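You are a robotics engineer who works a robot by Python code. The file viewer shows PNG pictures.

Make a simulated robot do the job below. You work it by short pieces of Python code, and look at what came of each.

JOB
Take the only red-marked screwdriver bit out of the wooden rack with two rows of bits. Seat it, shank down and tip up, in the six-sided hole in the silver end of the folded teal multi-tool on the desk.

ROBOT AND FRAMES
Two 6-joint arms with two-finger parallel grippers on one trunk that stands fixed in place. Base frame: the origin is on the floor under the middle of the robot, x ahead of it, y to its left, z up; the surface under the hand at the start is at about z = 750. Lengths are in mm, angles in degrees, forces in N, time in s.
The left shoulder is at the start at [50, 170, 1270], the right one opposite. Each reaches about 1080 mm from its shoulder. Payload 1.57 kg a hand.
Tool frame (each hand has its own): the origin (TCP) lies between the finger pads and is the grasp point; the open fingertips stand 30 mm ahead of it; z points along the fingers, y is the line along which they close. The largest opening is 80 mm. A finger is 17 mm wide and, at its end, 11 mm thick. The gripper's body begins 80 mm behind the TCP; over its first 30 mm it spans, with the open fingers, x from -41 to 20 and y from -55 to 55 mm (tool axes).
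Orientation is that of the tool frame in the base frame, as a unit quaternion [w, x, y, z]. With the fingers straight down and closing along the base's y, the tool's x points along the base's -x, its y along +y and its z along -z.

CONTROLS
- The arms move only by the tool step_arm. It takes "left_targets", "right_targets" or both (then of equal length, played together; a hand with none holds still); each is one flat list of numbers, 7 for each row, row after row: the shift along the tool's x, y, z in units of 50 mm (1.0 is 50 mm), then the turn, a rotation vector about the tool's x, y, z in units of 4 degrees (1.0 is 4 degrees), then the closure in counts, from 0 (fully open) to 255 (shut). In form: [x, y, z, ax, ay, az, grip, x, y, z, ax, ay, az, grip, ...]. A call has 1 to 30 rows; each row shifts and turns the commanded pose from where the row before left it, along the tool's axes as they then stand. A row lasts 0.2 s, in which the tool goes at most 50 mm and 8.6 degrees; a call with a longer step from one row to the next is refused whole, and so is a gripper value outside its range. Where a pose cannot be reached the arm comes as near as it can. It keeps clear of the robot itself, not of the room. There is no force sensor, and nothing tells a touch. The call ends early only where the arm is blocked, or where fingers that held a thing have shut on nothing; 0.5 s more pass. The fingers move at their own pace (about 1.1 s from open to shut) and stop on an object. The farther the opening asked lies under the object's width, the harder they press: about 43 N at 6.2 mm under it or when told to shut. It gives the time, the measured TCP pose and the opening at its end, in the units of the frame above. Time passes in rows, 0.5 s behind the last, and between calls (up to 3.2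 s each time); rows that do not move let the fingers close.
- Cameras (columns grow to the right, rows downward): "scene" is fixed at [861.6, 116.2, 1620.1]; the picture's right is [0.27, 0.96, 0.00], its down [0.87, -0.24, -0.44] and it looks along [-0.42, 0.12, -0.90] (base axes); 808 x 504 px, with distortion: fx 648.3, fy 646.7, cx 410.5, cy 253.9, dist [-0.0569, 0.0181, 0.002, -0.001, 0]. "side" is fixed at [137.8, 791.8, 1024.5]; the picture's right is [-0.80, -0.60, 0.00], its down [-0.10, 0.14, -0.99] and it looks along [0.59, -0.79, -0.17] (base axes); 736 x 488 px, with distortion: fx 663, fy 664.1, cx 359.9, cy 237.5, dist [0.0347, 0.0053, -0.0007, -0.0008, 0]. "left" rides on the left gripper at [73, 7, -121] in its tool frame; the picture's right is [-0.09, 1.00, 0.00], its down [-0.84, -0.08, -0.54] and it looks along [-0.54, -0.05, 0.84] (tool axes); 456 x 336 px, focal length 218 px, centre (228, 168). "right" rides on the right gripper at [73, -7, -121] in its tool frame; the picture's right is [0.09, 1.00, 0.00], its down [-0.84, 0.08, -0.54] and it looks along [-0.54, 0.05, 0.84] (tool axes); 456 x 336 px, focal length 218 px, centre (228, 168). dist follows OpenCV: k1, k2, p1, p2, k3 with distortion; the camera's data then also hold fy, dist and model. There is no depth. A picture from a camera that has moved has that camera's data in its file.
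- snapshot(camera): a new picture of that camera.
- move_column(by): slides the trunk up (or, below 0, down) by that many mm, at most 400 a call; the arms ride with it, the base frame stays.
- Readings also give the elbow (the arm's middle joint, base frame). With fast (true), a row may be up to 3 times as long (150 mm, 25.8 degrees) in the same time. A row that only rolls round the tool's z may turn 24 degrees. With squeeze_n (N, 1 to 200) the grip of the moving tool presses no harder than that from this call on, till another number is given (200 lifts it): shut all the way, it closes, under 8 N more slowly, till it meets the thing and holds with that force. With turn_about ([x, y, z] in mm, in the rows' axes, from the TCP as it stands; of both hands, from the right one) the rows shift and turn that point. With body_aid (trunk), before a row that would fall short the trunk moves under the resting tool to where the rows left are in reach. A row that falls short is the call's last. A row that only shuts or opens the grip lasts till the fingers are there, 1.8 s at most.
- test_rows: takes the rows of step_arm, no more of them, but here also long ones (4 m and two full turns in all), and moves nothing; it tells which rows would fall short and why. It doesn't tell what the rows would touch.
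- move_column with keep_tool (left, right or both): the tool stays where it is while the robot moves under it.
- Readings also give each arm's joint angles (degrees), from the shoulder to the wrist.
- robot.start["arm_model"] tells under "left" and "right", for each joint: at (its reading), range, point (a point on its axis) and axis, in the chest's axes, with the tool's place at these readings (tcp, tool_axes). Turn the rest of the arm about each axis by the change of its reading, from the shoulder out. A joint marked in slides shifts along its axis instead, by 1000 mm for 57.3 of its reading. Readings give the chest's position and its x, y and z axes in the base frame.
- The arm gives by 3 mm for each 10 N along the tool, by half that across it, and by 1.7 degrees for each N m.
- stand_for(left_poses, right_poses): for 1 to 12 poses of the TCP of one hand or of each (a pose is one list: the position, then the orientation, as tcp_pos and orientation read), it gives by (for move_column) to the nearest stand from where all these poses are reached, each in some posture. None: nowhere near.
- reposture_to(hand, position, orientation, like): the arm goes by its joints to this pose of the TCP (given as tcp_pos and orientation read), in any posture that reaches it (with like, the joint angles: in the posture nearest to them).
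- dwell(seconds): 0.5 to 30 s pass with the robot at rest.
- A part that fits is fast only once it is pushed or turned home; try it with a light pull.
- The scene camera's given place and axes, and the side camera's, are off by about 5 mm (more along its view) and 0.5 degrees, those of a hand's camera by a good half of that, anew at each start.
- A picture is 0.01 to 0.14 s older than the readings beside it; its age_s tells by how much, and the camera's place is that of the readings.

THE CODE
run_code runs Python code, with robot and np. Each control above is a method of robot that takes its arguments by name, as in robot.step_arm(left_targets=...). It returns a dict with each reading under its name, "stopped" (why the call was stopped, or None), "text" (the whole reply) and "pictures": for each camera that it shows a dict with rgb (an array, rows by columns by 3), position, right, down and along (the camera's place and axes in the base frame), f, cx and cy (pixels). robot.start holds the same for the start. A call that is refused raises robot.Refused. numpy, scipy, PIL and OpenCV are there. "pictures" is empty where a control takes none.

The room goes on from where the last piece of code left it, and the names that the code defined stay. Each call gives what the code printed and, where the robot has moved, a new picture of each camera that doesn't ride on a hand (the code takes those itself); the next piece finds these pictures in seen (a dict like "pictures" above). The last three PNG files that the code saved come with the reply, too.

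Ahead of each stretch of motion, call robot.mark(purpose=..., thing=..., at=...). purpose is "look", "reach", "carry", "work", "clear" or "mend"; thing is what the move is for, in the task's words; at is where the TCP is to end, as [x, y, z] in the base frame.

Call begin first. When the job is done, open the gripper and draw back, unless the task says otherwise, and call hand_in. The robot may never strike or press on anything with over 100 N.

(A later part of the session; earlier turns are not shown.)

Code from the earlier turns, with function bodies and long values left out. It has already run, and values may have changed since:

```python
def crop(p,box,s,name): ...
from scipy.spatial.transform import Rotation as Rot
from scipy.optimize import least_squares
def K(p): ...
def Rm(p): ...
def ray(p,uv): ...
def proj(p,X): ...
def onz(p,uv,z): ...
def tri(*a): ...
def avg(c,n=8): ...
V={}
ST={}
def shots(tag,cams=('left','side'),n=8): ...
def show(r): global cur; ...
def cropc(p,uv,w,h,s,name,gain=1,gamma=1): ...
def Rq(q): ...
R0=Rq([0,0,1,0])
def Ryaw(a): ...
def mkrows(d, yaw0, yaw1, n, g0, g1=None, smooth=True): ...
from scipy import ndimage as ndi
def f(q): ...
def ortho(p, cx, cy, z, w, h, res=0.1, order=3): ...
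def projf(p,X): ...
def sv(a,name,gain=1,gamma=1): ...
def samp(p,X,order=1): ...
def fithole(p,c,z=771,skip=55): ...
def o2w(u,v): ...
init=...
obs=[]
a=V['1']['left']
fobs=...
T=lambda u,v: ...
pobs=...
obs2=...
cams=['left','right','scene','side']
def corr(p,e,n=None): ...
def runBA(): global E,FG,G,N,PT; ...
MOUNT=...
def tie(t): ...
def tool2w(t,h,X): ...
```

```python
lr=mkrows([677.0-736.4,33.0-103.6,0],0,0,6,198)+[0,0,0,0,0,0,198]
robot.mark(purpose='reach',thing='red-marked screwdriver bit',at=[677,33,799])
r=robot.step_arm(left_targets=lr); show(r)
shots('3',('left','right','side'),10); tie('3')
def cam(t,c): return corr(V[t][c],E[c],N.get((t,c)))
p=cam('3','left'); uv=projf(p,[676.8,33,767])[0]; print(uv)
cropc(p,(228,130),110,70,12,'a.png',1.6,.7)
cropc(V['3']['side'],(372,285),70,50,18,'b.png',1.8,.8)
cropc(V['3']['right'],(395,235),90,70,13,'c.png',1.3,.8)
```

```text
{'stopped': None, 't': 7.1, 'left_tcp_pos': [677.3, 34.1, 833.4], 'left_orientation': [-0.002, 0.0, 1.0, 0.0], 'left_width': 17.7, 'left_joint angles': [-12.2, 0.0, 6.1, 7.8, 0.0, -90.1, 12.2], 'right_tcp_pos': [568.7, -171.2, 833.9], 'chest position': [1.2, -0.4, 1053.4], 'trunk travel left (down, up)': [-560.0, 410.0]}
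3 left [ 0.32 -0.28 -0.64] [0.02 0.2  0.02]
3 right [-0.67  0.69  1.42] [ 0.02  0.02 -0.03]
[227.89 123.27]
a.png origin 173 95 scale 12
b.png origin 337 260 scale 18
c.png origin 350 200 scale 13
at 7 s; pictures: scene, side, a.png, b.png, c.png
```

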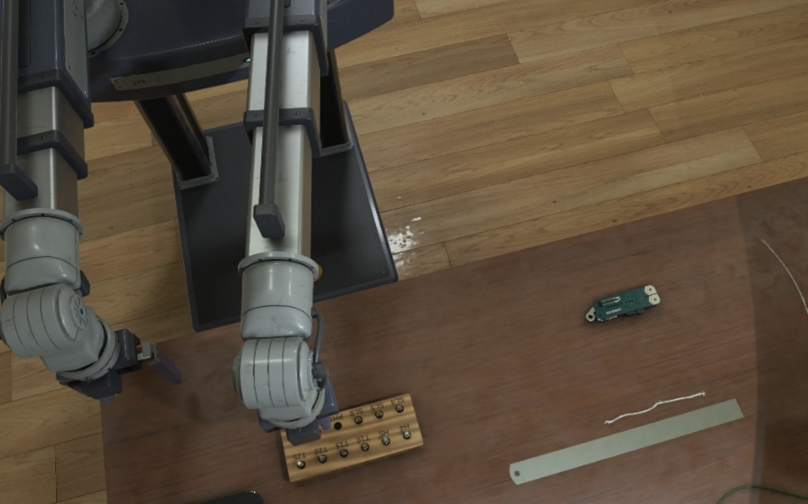

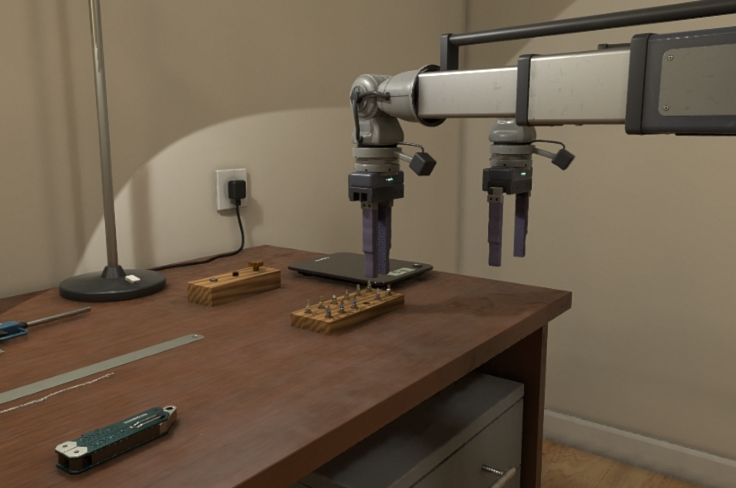

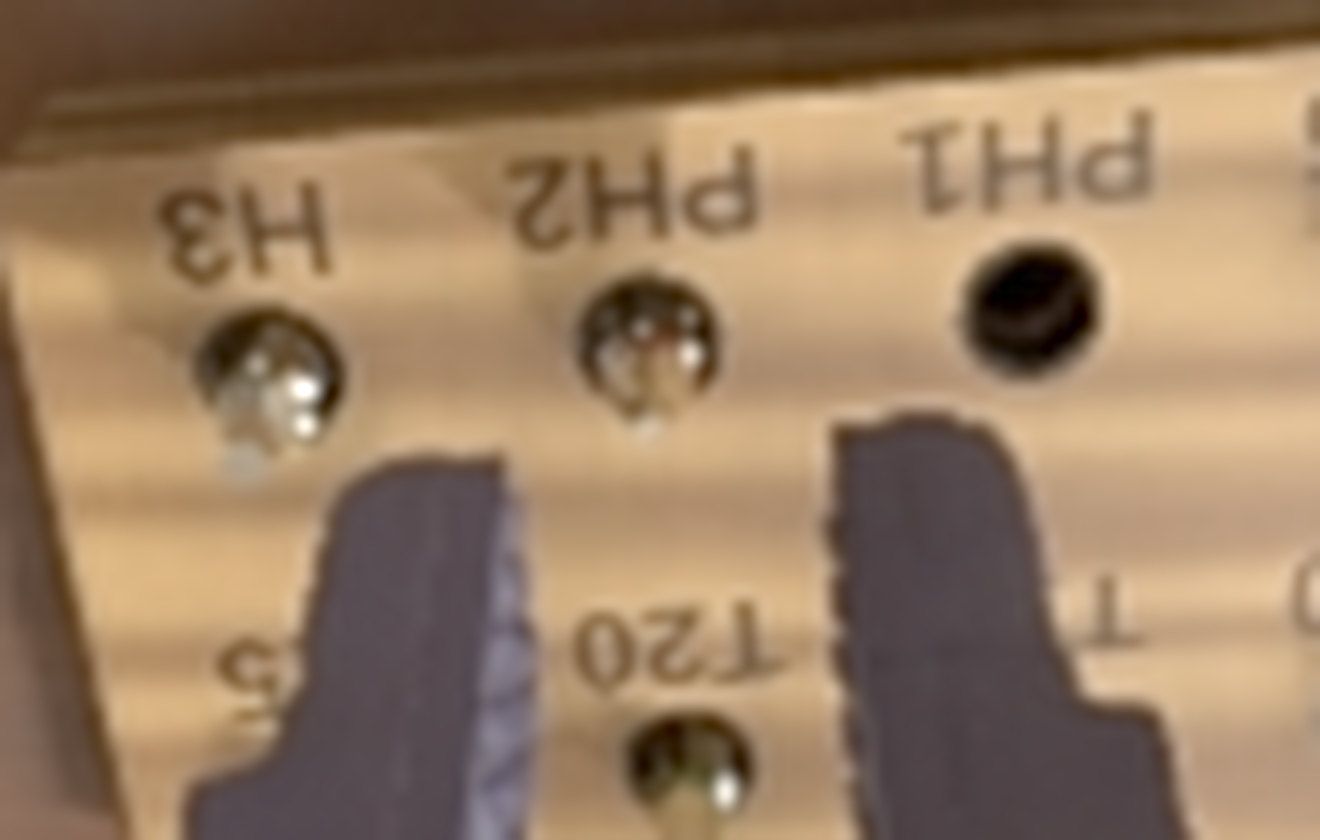

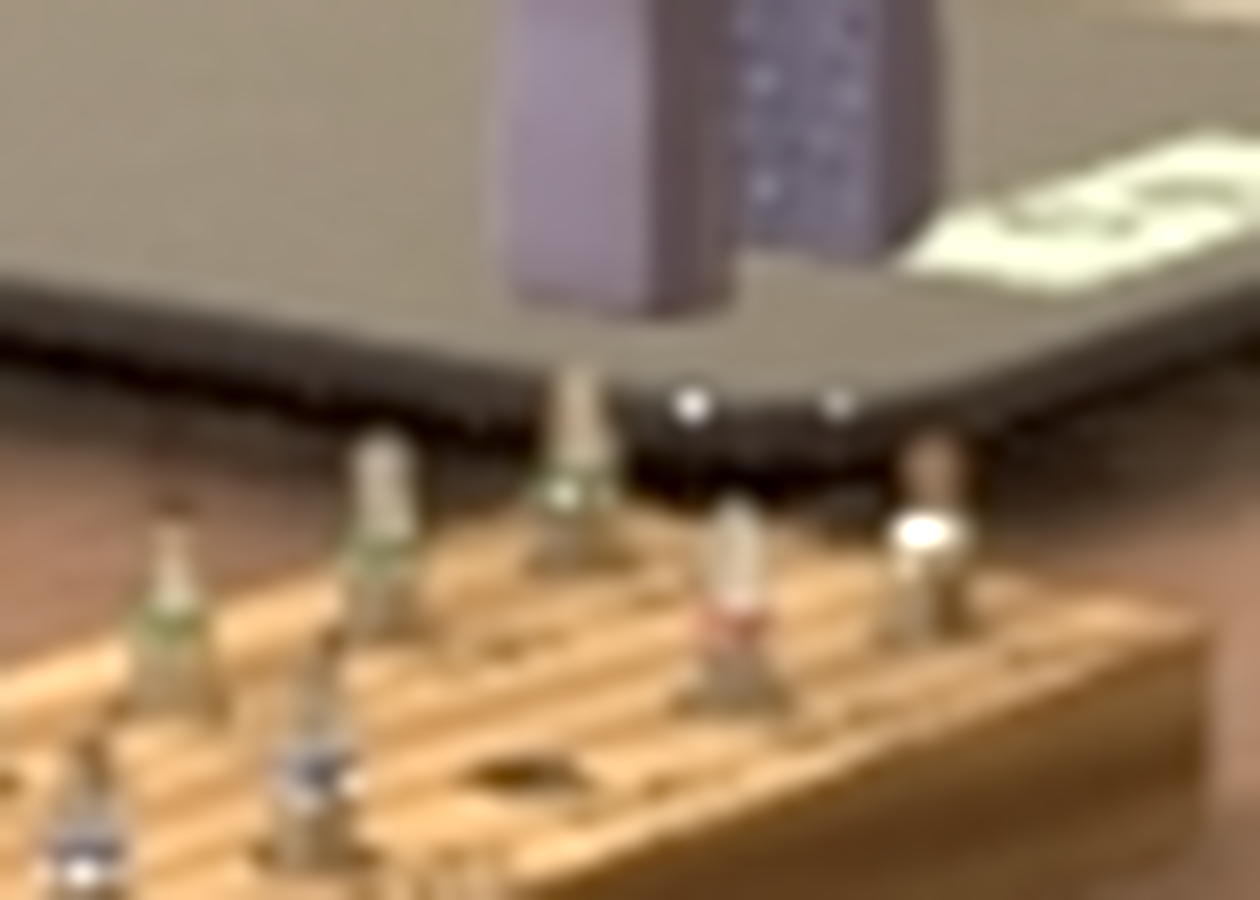

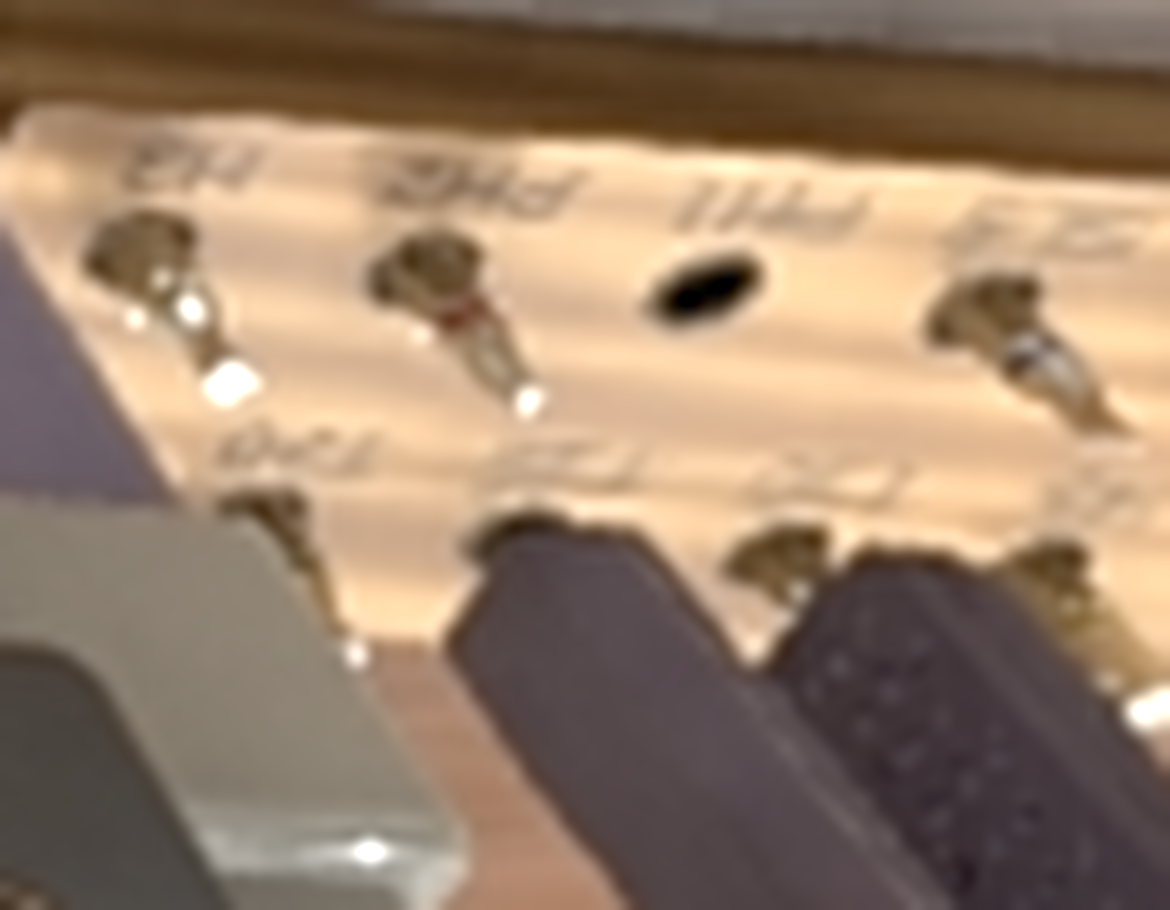

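```python
def addholes(t,c,keys):
    p=cam(t,c)
    for k in keys:
        c0=G[:2]+[k[0]*36,k[1]*28]
        cc,rad,e=fithole(p,c0,z=G[2],skip=5 if k==(0,2) else 55)
        print(t,c,k,cc-c0,round(rad,2),round(e,2))
        obs2.append((t,c,k,projf(p,[*cc,G[2]])[0],0.2))
addholes('3','left',[(0,i) for i in range(6)]+[(1,1),(1,3),(1,4),(1,5)])
pobs['tip']=[('2','left',(93+530/20,39+380/20)),('2','right',(350+528/13,200+400/13)),('0','side',(337+738/18,260+503/18)),('3','left',(173+646/12,95+427/12))]
runBA()
w=17.7/2+FG[1]
for c,o,s in [('side',(337,260),18),('right',(350,200),13)]:
    p=cam('2',c)
    for X in [(8.1,-w,30),(-8.1,-w,30),(8.1,w,30),(-8.1,w,30)]:
        print(c,X,(projf(p,tool2w('3','left',X))[0]-o)*s)
    for dz in [0,6,8,16,-18]: print(c,dz,(projf(p,G[:3]+[0,28,dz])[0]-o)*s)
```

```text
3 left (0, 0) [ 0.59 -0.98] 5.53 0.3
3 left (0, 1) [ 0.58 -0.76] 5.41 0.1
3 left (0, 2) [ 0.46 -0.66] 5.27 0.14
3 left (0, 3) [ 0.55 -0.57] 5.34 0.23
3 left (0, 4) [ 0.34 -0.54] 5.28 0.25
3 left (0, 5) [ 0.39 -0.49] 5.34 0.14
3 left (1, 1) [ 0.64 -0.69] 5.32 0.17
3 left (1, 3) [ 0.35 -0.62] 5.18 0.1
3 left (1, 4) [ 0.63 -0.55] 5.22 0.09
3 left (1, 5) [ 0.42 -0.54] 5.25 0.17
finger 2 left (1, -1) [-0.11 -0.06]
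finger 2 left (1, 1) [-0.07  0.01]
finger 1 left (1, -1) [-0.08  0.03]
finger 1 left (1, 1) [0.14 0.  ]
finger 1 left (-1, -1) [-0.2  -0.07]
finger 1 left (-1, 1) [-0.03 -0.01]
finger 1 right (1, -1) [0.54 0.13]
finger 1 right (1, 1) [-0.   -0.08]
finger 1 right (-1, -1) [-0.06  0.25]
finger 1 right (-1, 1) [-0.08 -0.14]
ruler 0 left [-0.23 -0.12]
ruler 1 left [0.22 0.11]
ruler 2 left [ 0.02 -0.15]
ruler 0 right [ 0.27 -0.16]
ruler 0 scene [-0.23  0.43]
scr1 0 left [ 0.01 -0.08]
scr1 1 left [0.02 0.01]
scr1 0 right [-0.05  0.06]
scr2 0 left [-0.31 -0.09]
scr2 1 left [0.18 0.07]
scr2 0 right [-0.01 -0.03]
hole 0 scene [-0.05 -0.02]
hole 0 side [-0.03 -0.  ]
sA 0 scene [0.07 0.01]
sA 0 side [0.04 0.01]
sB 0 scene [-0.06 -0.01]
sB 0 side [-0.03 -0.01]
tip 2 left [-0.1   0.05]
tip 2 right [ 0.1  -0.09]
tip 0 side [0.   0.14]
tip 3 left [0.05 0.07]
cost 21.57476366899001 289
left [-1.51 -0.65  5.05 -0.06 -0.16  0.13] [0.32 0.56 1.25 0.14 0.1  0.09]
right [ 1.31  1.52 -2.86 -0.09 -0.11  0.18] [0.41 0.58 1.26 0.13 0.12 0.09]
scene [-0.92  0.36 -4.48  0.08  0.38 -0.3 ] [3.88 4.04 2.34 0.27 0.24 0.14]
side [-0.47  1.66 -2.4   0.28 -0.11 -0.22] [3.65 3.94 4.06 0.24 0.22 0.31]
{('0', 'left'): array([ 0.04, -0.1 ,  0.15, -0.  , -0.02, -0.01]), ('0', 'right'): array([-0.18, -0.16,  0.1 , -0.03,  0.06,  0.03]), ('1', 'left'): array([ 0.24,  0.15, -0.5 , -0.  , -0.02,  0.02]), ('1', 'right'): array([-0.24,  0.02, -0.46,  0.01, -0.02, -0.03]), ('2', 'left'): array([-0.17,  0.38,  0.32,  0.05,  0.01,  0.03]), ('2', 'right'): array([ 0.01, -0.03,  0.09, -0.01,  0.02,  0.  ]), ('3', 'left'): array([ 0.37, -0.32,  0.16, -0.03, -0.04, -0.05])}
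G [676.82   4.86 766.73   0.    27.98  35.99] [0.57 0.27 1.25 0.09 0.05 0.09]
FG [ 8.14  0.94 29.99] [0.12 0.25 0.68]
{'ruler': array([795.21, 269.92, 748.98]), 'scr1': array([915.57, 134.26, 779.96]), 'scr2': array([914.53,  89.47, 781.29]), 'hole': array([623.98, 438.73, 761.53]), 'sA': array([610.3 , 536.83, 765.42]), 'sB': array([626.44, 537.07, 765.39]), 'tip': array([676.72,  32.69, 782.6 ])} {'ruler': array([0.81, 0.67, 1.6 ]), 'scr1': array([1.35, 0.58, 1.83]), 'scr2': array([1.26, 0.66, 1.75]), 'hole': array([1.16, 1.22, 1.79]), 'sA': array([1.39, 1.55, 2.05]), 'sB': array([1.39, 1.55, 2.05]), 'tip': array([0.59, 0.32, 1.29])}
side (8.1, np.float64(-9.79434281143813), 30) [876.05 246.42]
side (-8.1, np.float64(-9.79434281143813), 30) [711.89 220.16]
side (8.1, np.float64(9.79434281143813), 30) [735.   292.25]
side (-8.1, np.float64(9.79434281143813), 30) [569.6  265.11]
side 0 [735.57 696.95]
side 6 [735.67 624.78]
side 8 [735.7  600.69]
side 16 [735.84 504.15]
side -18 [735.26 912.57]
right (8.1, np.float64(-9.79434281143813), 30) [636.57 526.65]
right (-8.1, np.float64(-9.79434281143813), 30) [538.29 650.53]
right (8.1, np.float64(9.79434281143813), 30) [862.24 541.55]
right (-8.1, np.float64(9.79434281143813), 30) [756.24 664.38]
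right 0 [425.69 269.01]
right 6 [464.1  316.87]
right 8 [477.23 333.23]
right 16 [531.47 400.82]
right -18 [318.66 135.63]
at 7 s; pictures: none, as the robot has not moved
```

```python
ps,pd=cam('0','scene'),cam('0','side')
ps['fl']=np.mean([V[t]['scene']['fl'] for t in '012'],0)
sv(ortho(ps,620,455,763,70,50,0.06),'a.png',1.5,.8)
cropc(pd,(160,418),50,40,24,'b.png',1.6,.8)
for dz in [0,-5,-10,-13]: print(dz,(projf(pd,PT['hole']+[0,0,dz])[0]-(135,398))*24)
print('rivet',tri((ps,(575+303/12,270+543/12)),(pd,(45+889/8,395+120/8))))
print('text',tri((ps,(575+465/12,270+495/12)),(pd,(45+725/8,395+187/8))))
print('clip base',tri((ps,(575+303/12,270+405/12)),(pd,(45+935/8,395+168/8))))
```

```text
b.png origin 135 398 scale 24
0 [827.19 245.94]
-5 [833.54 368.84]
-10 [839.85 491.44]
-13 [843.61 564.85]
rivet (array([626.5, 451.7, 764. ]), [0.4, 0.4])
text (array([626.3, 472.8, 764.1]), [0.1, 0.1])
clip base (array([610.3, 457.8, 765. ]), [0.7, 0.7])
at 7 s; pictures: a.png, b.png
```

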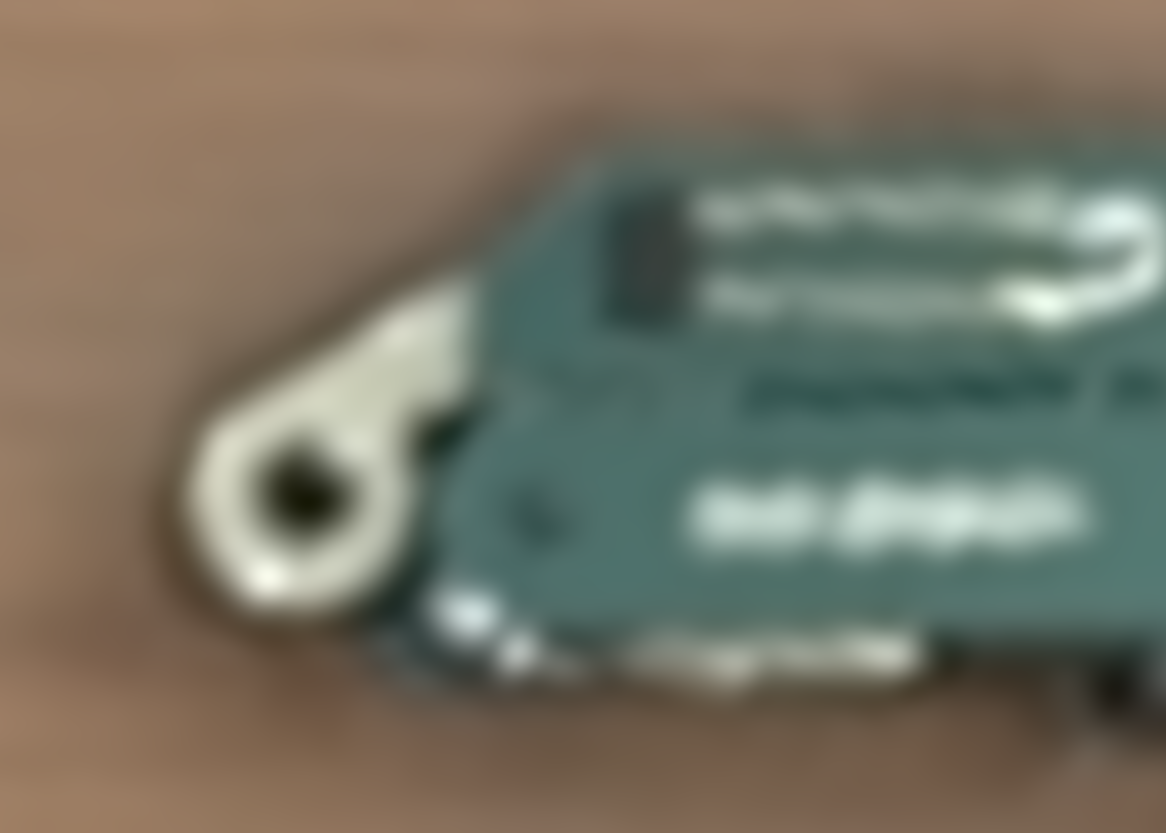

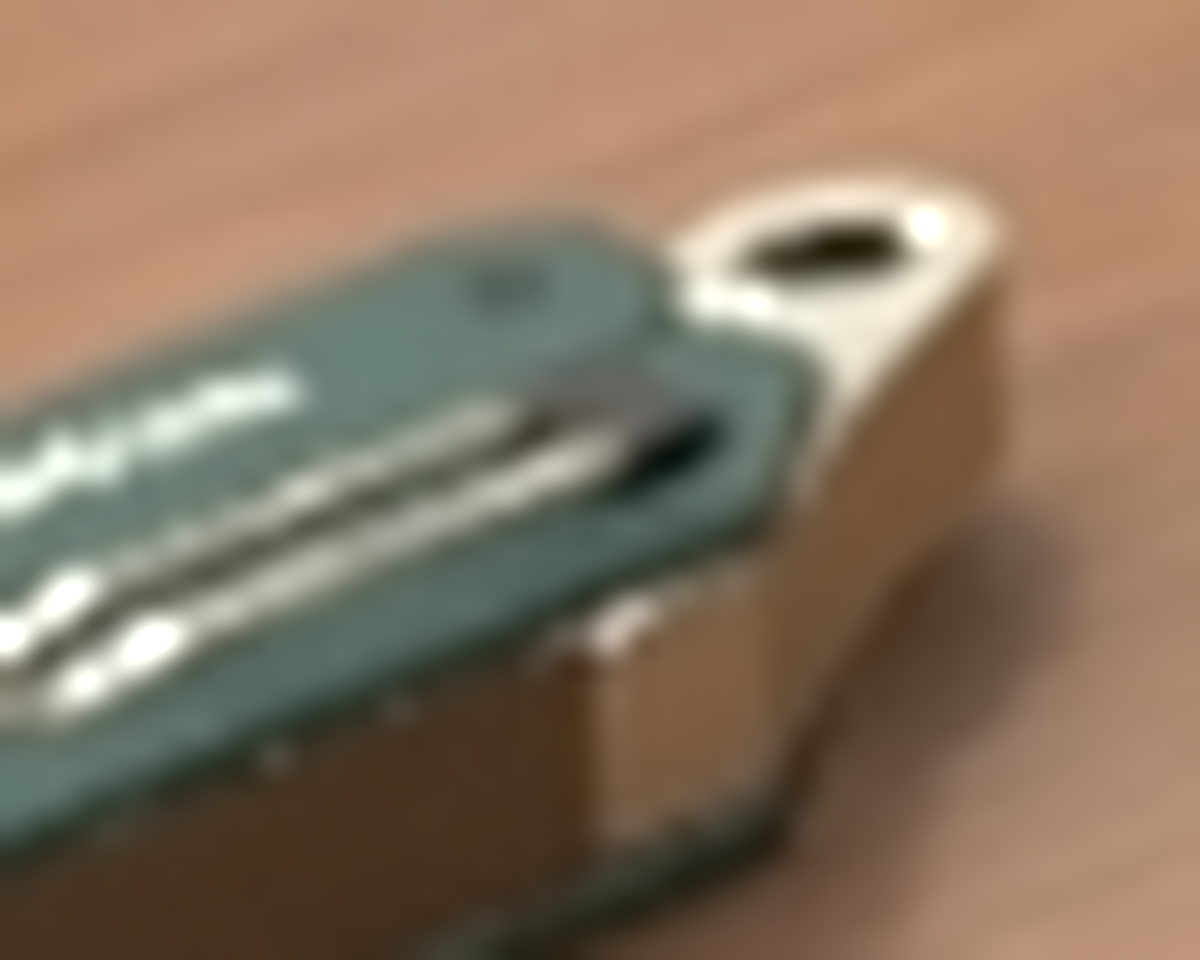

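```python
robot.mark(purpose='reach',thing='red-marked screwdriver bit',at=[677,33,799])
r=robot.move_column(by=-34); show(r)
shots('4',('left','right','side'),10); tie('4')
addholes('4','left',[(0,0),(0,1),(0,2),(0,3),(0,4),(0,5),(1,1),(1,3),(1,4),(1,5)])
addholes('4','right',[(0,3)]) if False else None
cropc(V['4']['left'],(228,140),110,70,12,'a.png',1.6,.7)
cropc(V['4']['side'],(372,290),70,50,18,'b.png',1.8,.8)
cropc(V['4']['right'],(411,260),90,70,13,'c.png',1.3,.8)
for c,o,s in [('side',(337,265),18)]:
    p=cam('2',c)
    for X in [(8.1,-w,30),(-8.1,-w,30),(8.1,w,30),(-8.1,w,30)]:
        print(c,X,(projf(p,tool2w('4','left',X))[0]-o)*s)
```

```text
{'stopped': None, 't': 8.0, 'left_tcp_pos': [678.1, 35.0, 798.7], 'left_orientation': [-0.002, 0.0, 1.0, 0.0], 'left_width': 17.7, 'left_joint angles': [-12.2, 0.0, 6.1, 7.8, 0.0, -90.2, 12.2], 'right_tcp_pos': [569.4, -169.4, 799.0], 'chest position': [0.6, -0.7, 1018.2], 'trunk travel left (down, up)': [-526.0, 444.0]}
4 left [ 1.88  0.74 -1.35] [-0.01  0.28  0.07]
4 right [-1.36  1.4   1.05] [ 0.02  0.12 -0.12]
4 left (0, 0) [0.82 0.57] 5.47 0.12
4 left (0, 1) [0.87 0.55] 5.5 0.3
4 left (0, 2) [0.45 1.07] 4.87 0.49
4 left (0, 3) [0.76 0.33] 5.34 0.17
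4 left (0, 4) [0.74 0.18] 5.24 0.34
4 left (0, 5) [0.66 0.22] 5.36 0.26
4 left (1, 1) [0.66 0.57] 5.37 0.17
4 left (1, 3) [0.62 0.36] 5.26 0.1
4 left (1, 4) [0.55 0.25] 5.36 0.11
4 left (1, 5) [0.46 0.07] 5.33 0.14
a.png origin 173 105 scale 12
b.png origin 337 265 scale 18
c.png origin 366 225 scale 13
side (8.1, np.float64(-9.79434281143813), 30) [860.59 575.98]
side (-8.1, np.float64(-9.79434281143813), 30) [697.46 546.02]
side (8.1, np.float64(9.79434281143813), 30) [720.29 628.53]
side (-8.1, np.float64(9.79434281143813), 30) [555.94 597.57]
at 8 s; pictures: scene, side, a.png, b.png, c.png
```

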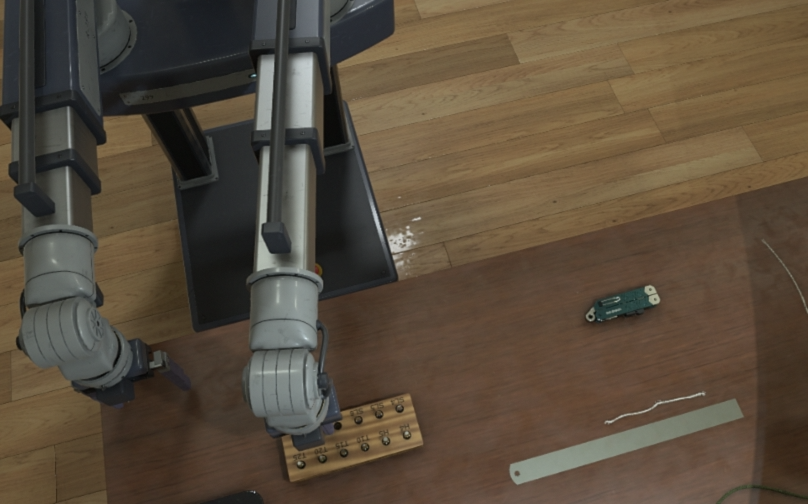

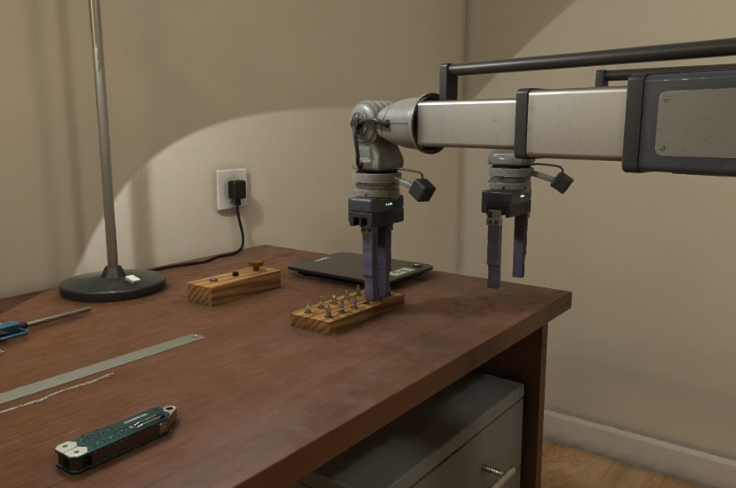

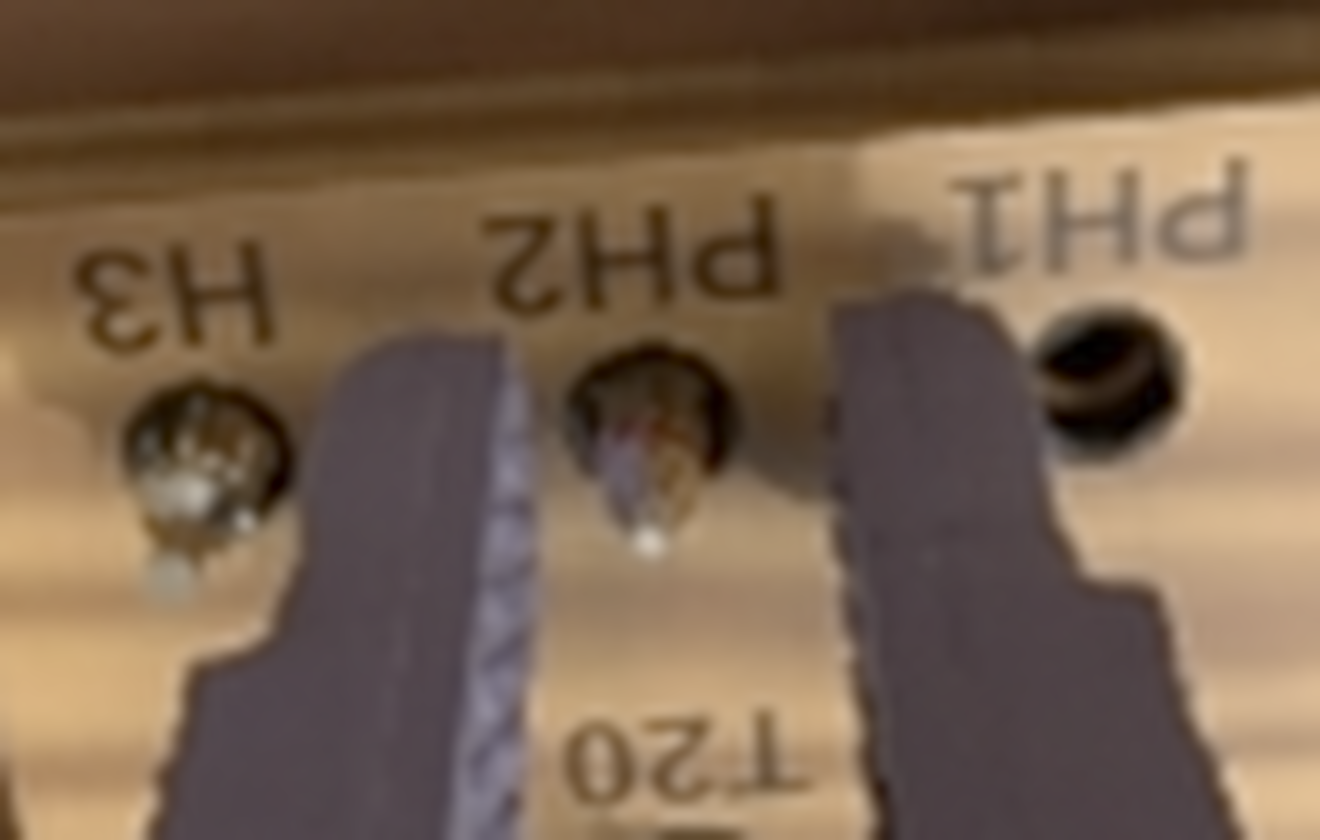

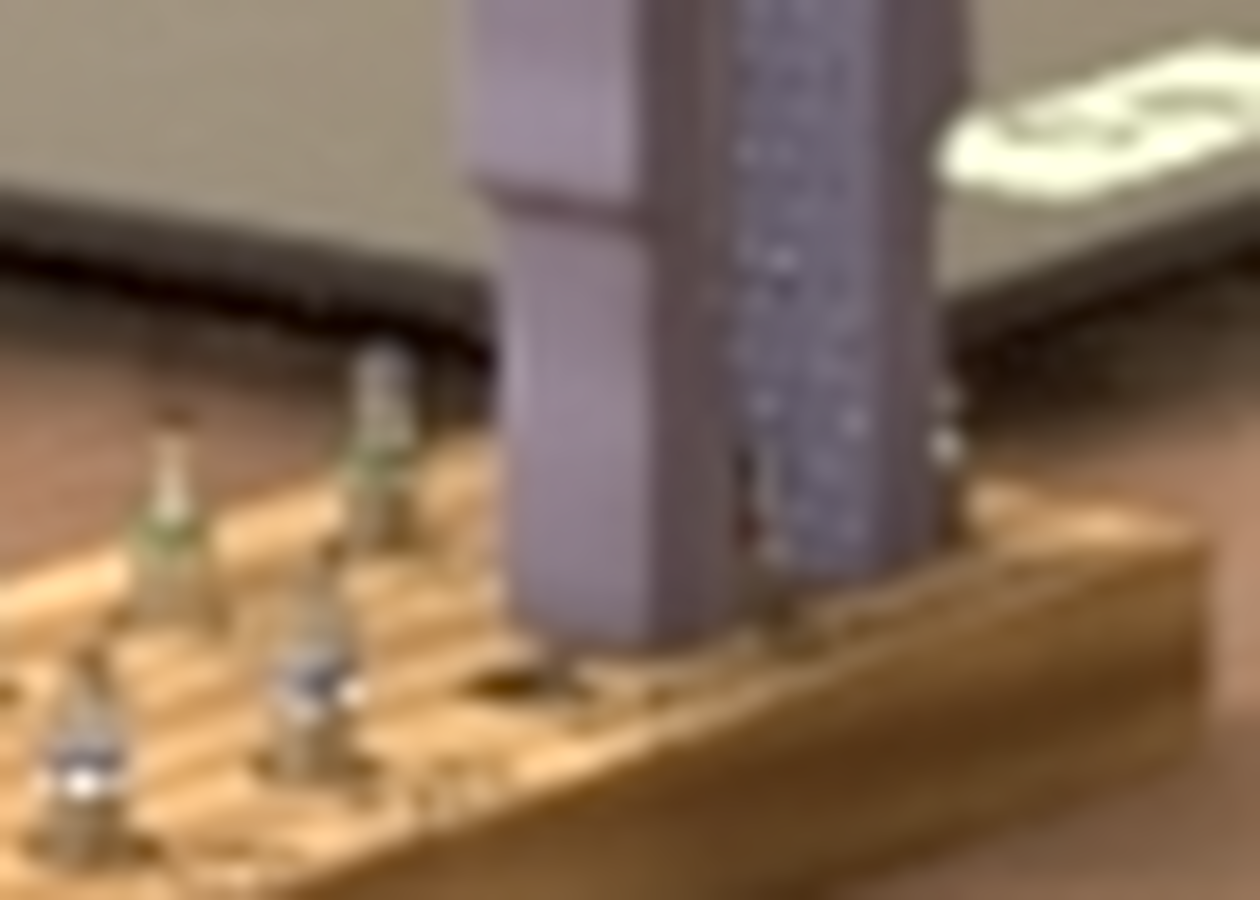

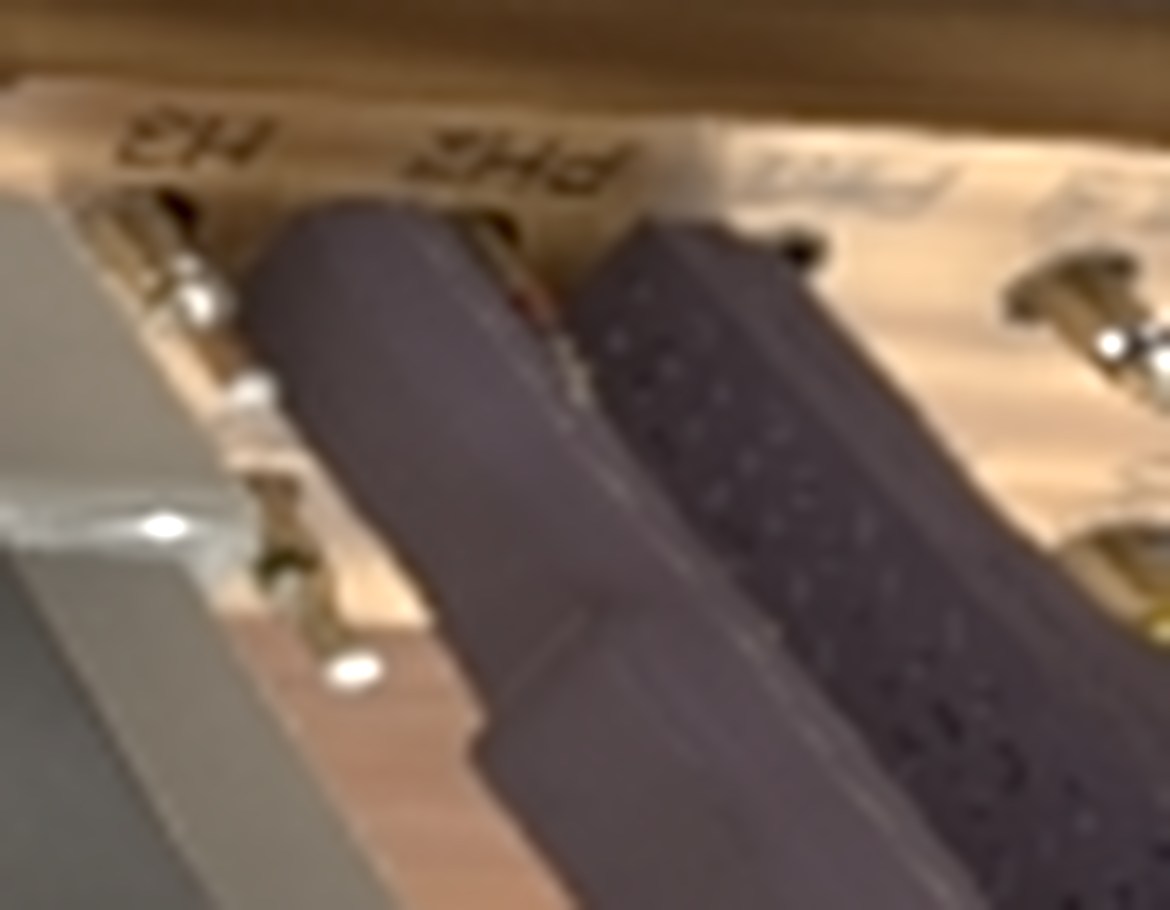

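```python
robot.mark(purpose='reach',thing='red-marked screwdriver bit',at=[677,33,799])
lr=mkrows([-0.3,-1.6,0],0,0,1,198)+[0,0,0,0,0,0,215]+[0,0,0,0,0,0,230]+[0,0,0,0,0,0,255]
r=robot.step_arm(left_targets=lr,squeeze_n=30); show(r)
shots('5',('left','right','side'),8); tie('5')
cropc(V['5']['left'],(228,140),110,70,12,'a.png',1.6,.7)
cropc(V['5']['side'],(372,290),70,50,18,'b.png',1.8,.8)
```

```text
{'stopped': None, 't': 9.0, 'left_tcp_pos': [677.9, 32.4, 799.4], 'left_orientation': [-0.003, 0.0, 1.0, 0.001], 'left_width': 5.2, 'left_joint angles': [-12.4, 0.0, 6.1, 7.8, 0.0, -90.2, 12.4], 'right_tcp_pos': [569.3, -170.6, 798.6], 'chest position': [0.8, -0.6, 1020.7], 'trunk travel left (down, up)': [-526.0, 444.0]}
5 left [ 1.72  1.23 -0.77] [ 0.05  0.34 -0.11]
5 right [-0.98 -0.26 -1.14] [ 0.02 -0.03 -0.07]
a.png origin 173 105 scale 12
b.png origin 337 265 scale 18
at 9 s; pictures: scene, side, a.png, b.png
```

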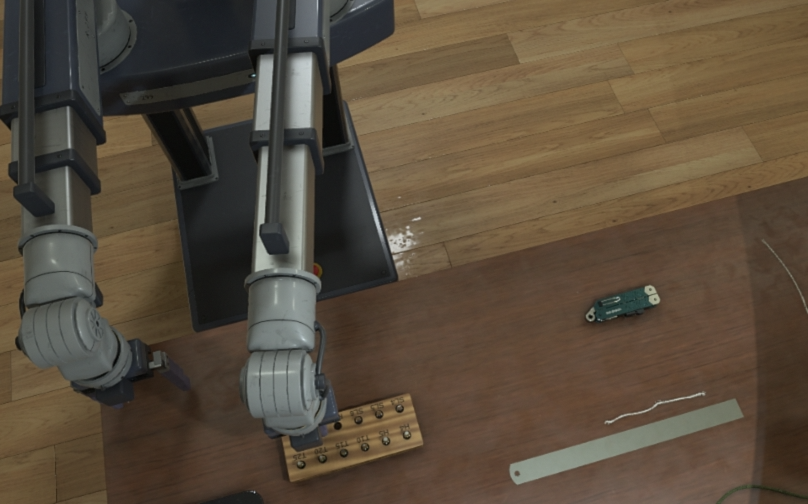

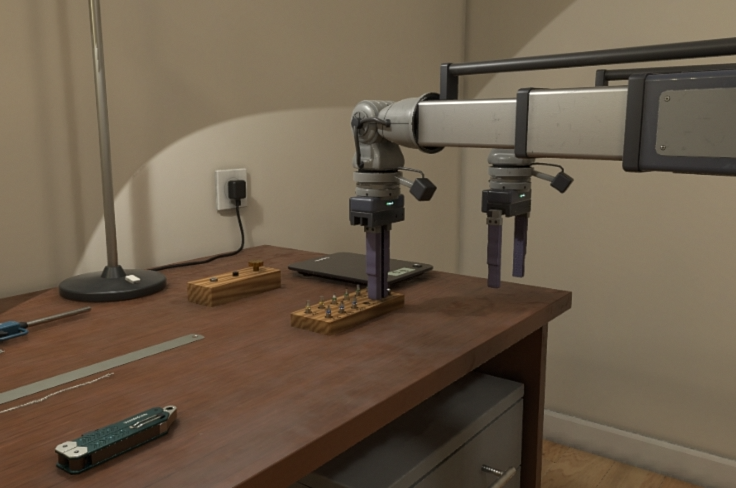

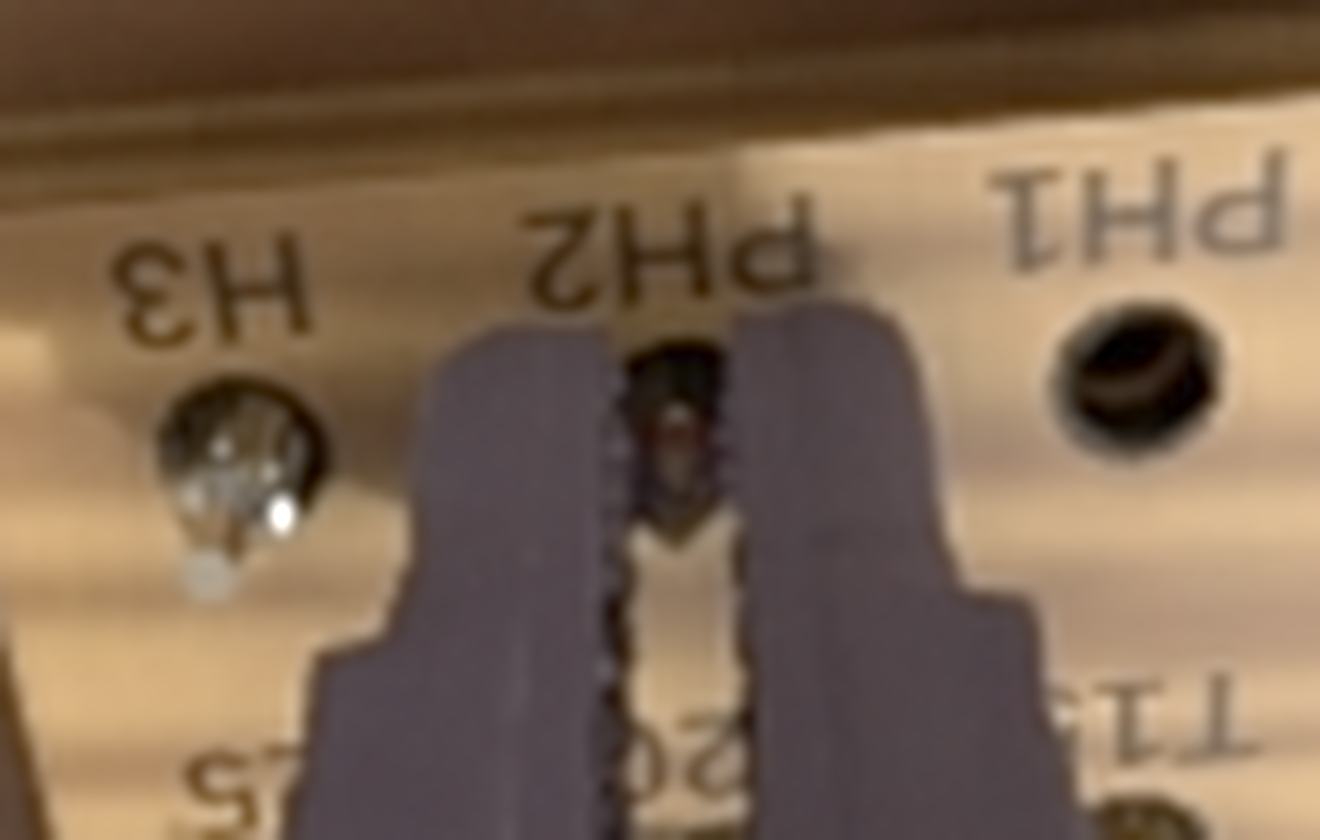

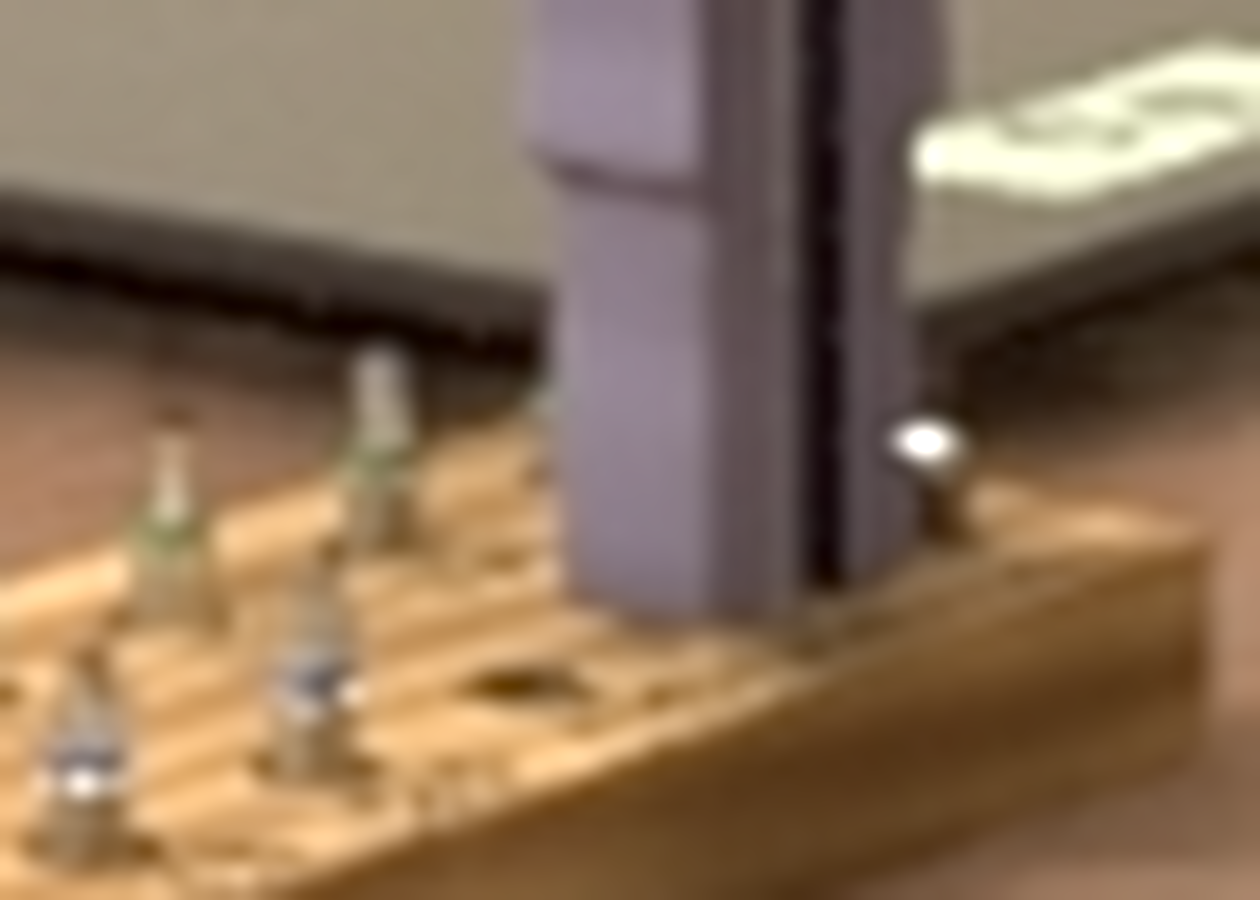

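```python
robot.mark(purpose='carry',thing='red-marked screwdriver bit',at=[624,439,796])
r=robot.move_column(by=34); show(r)
shots('6',('left','right','side'),8); tie('6')
cropc(V['6']['left'],(228,135),110,70,12,'a.png',1.6,.7)
cropc(V['6']['side'],(372,285),70,50,18,'b.png',1.8,.8)
cropc(V['6']['right'],(395,235),90,70,13,'c.png',1.3,.8)
```

```text
{'stopped': None, 't': 10.1, 'left_tcp_pos': [677.3, 31.9, 834.7], 'left_orientation': [-0.003, 0.0, 1.0, 0.001], 'left_width': 5.3, 'left_joint angles': [-12.4, 0.0, 6.1, 7.8, 0.0, -90.2, 12.4], 'right_tcp_pos': [570.1, -169.4, 833.6], 'chest position': [-0.8, -0.5, 1052.9], 'trunk travel left (down, up)': [-560.0, 410.0]}
6 left [ 0.35 -0.79  0.89] [-0.04  0.31  0.06]
6 right [-0.79  2.04  0.35] [-0.01 -0.04 -0.09]
a.png origin 173 100 scale 12
b.png origin 337 260 scale 18
c.png origin 350 200 scale 13
at 10 s; pictures: scene, side, a.png, b.png, c.png
```

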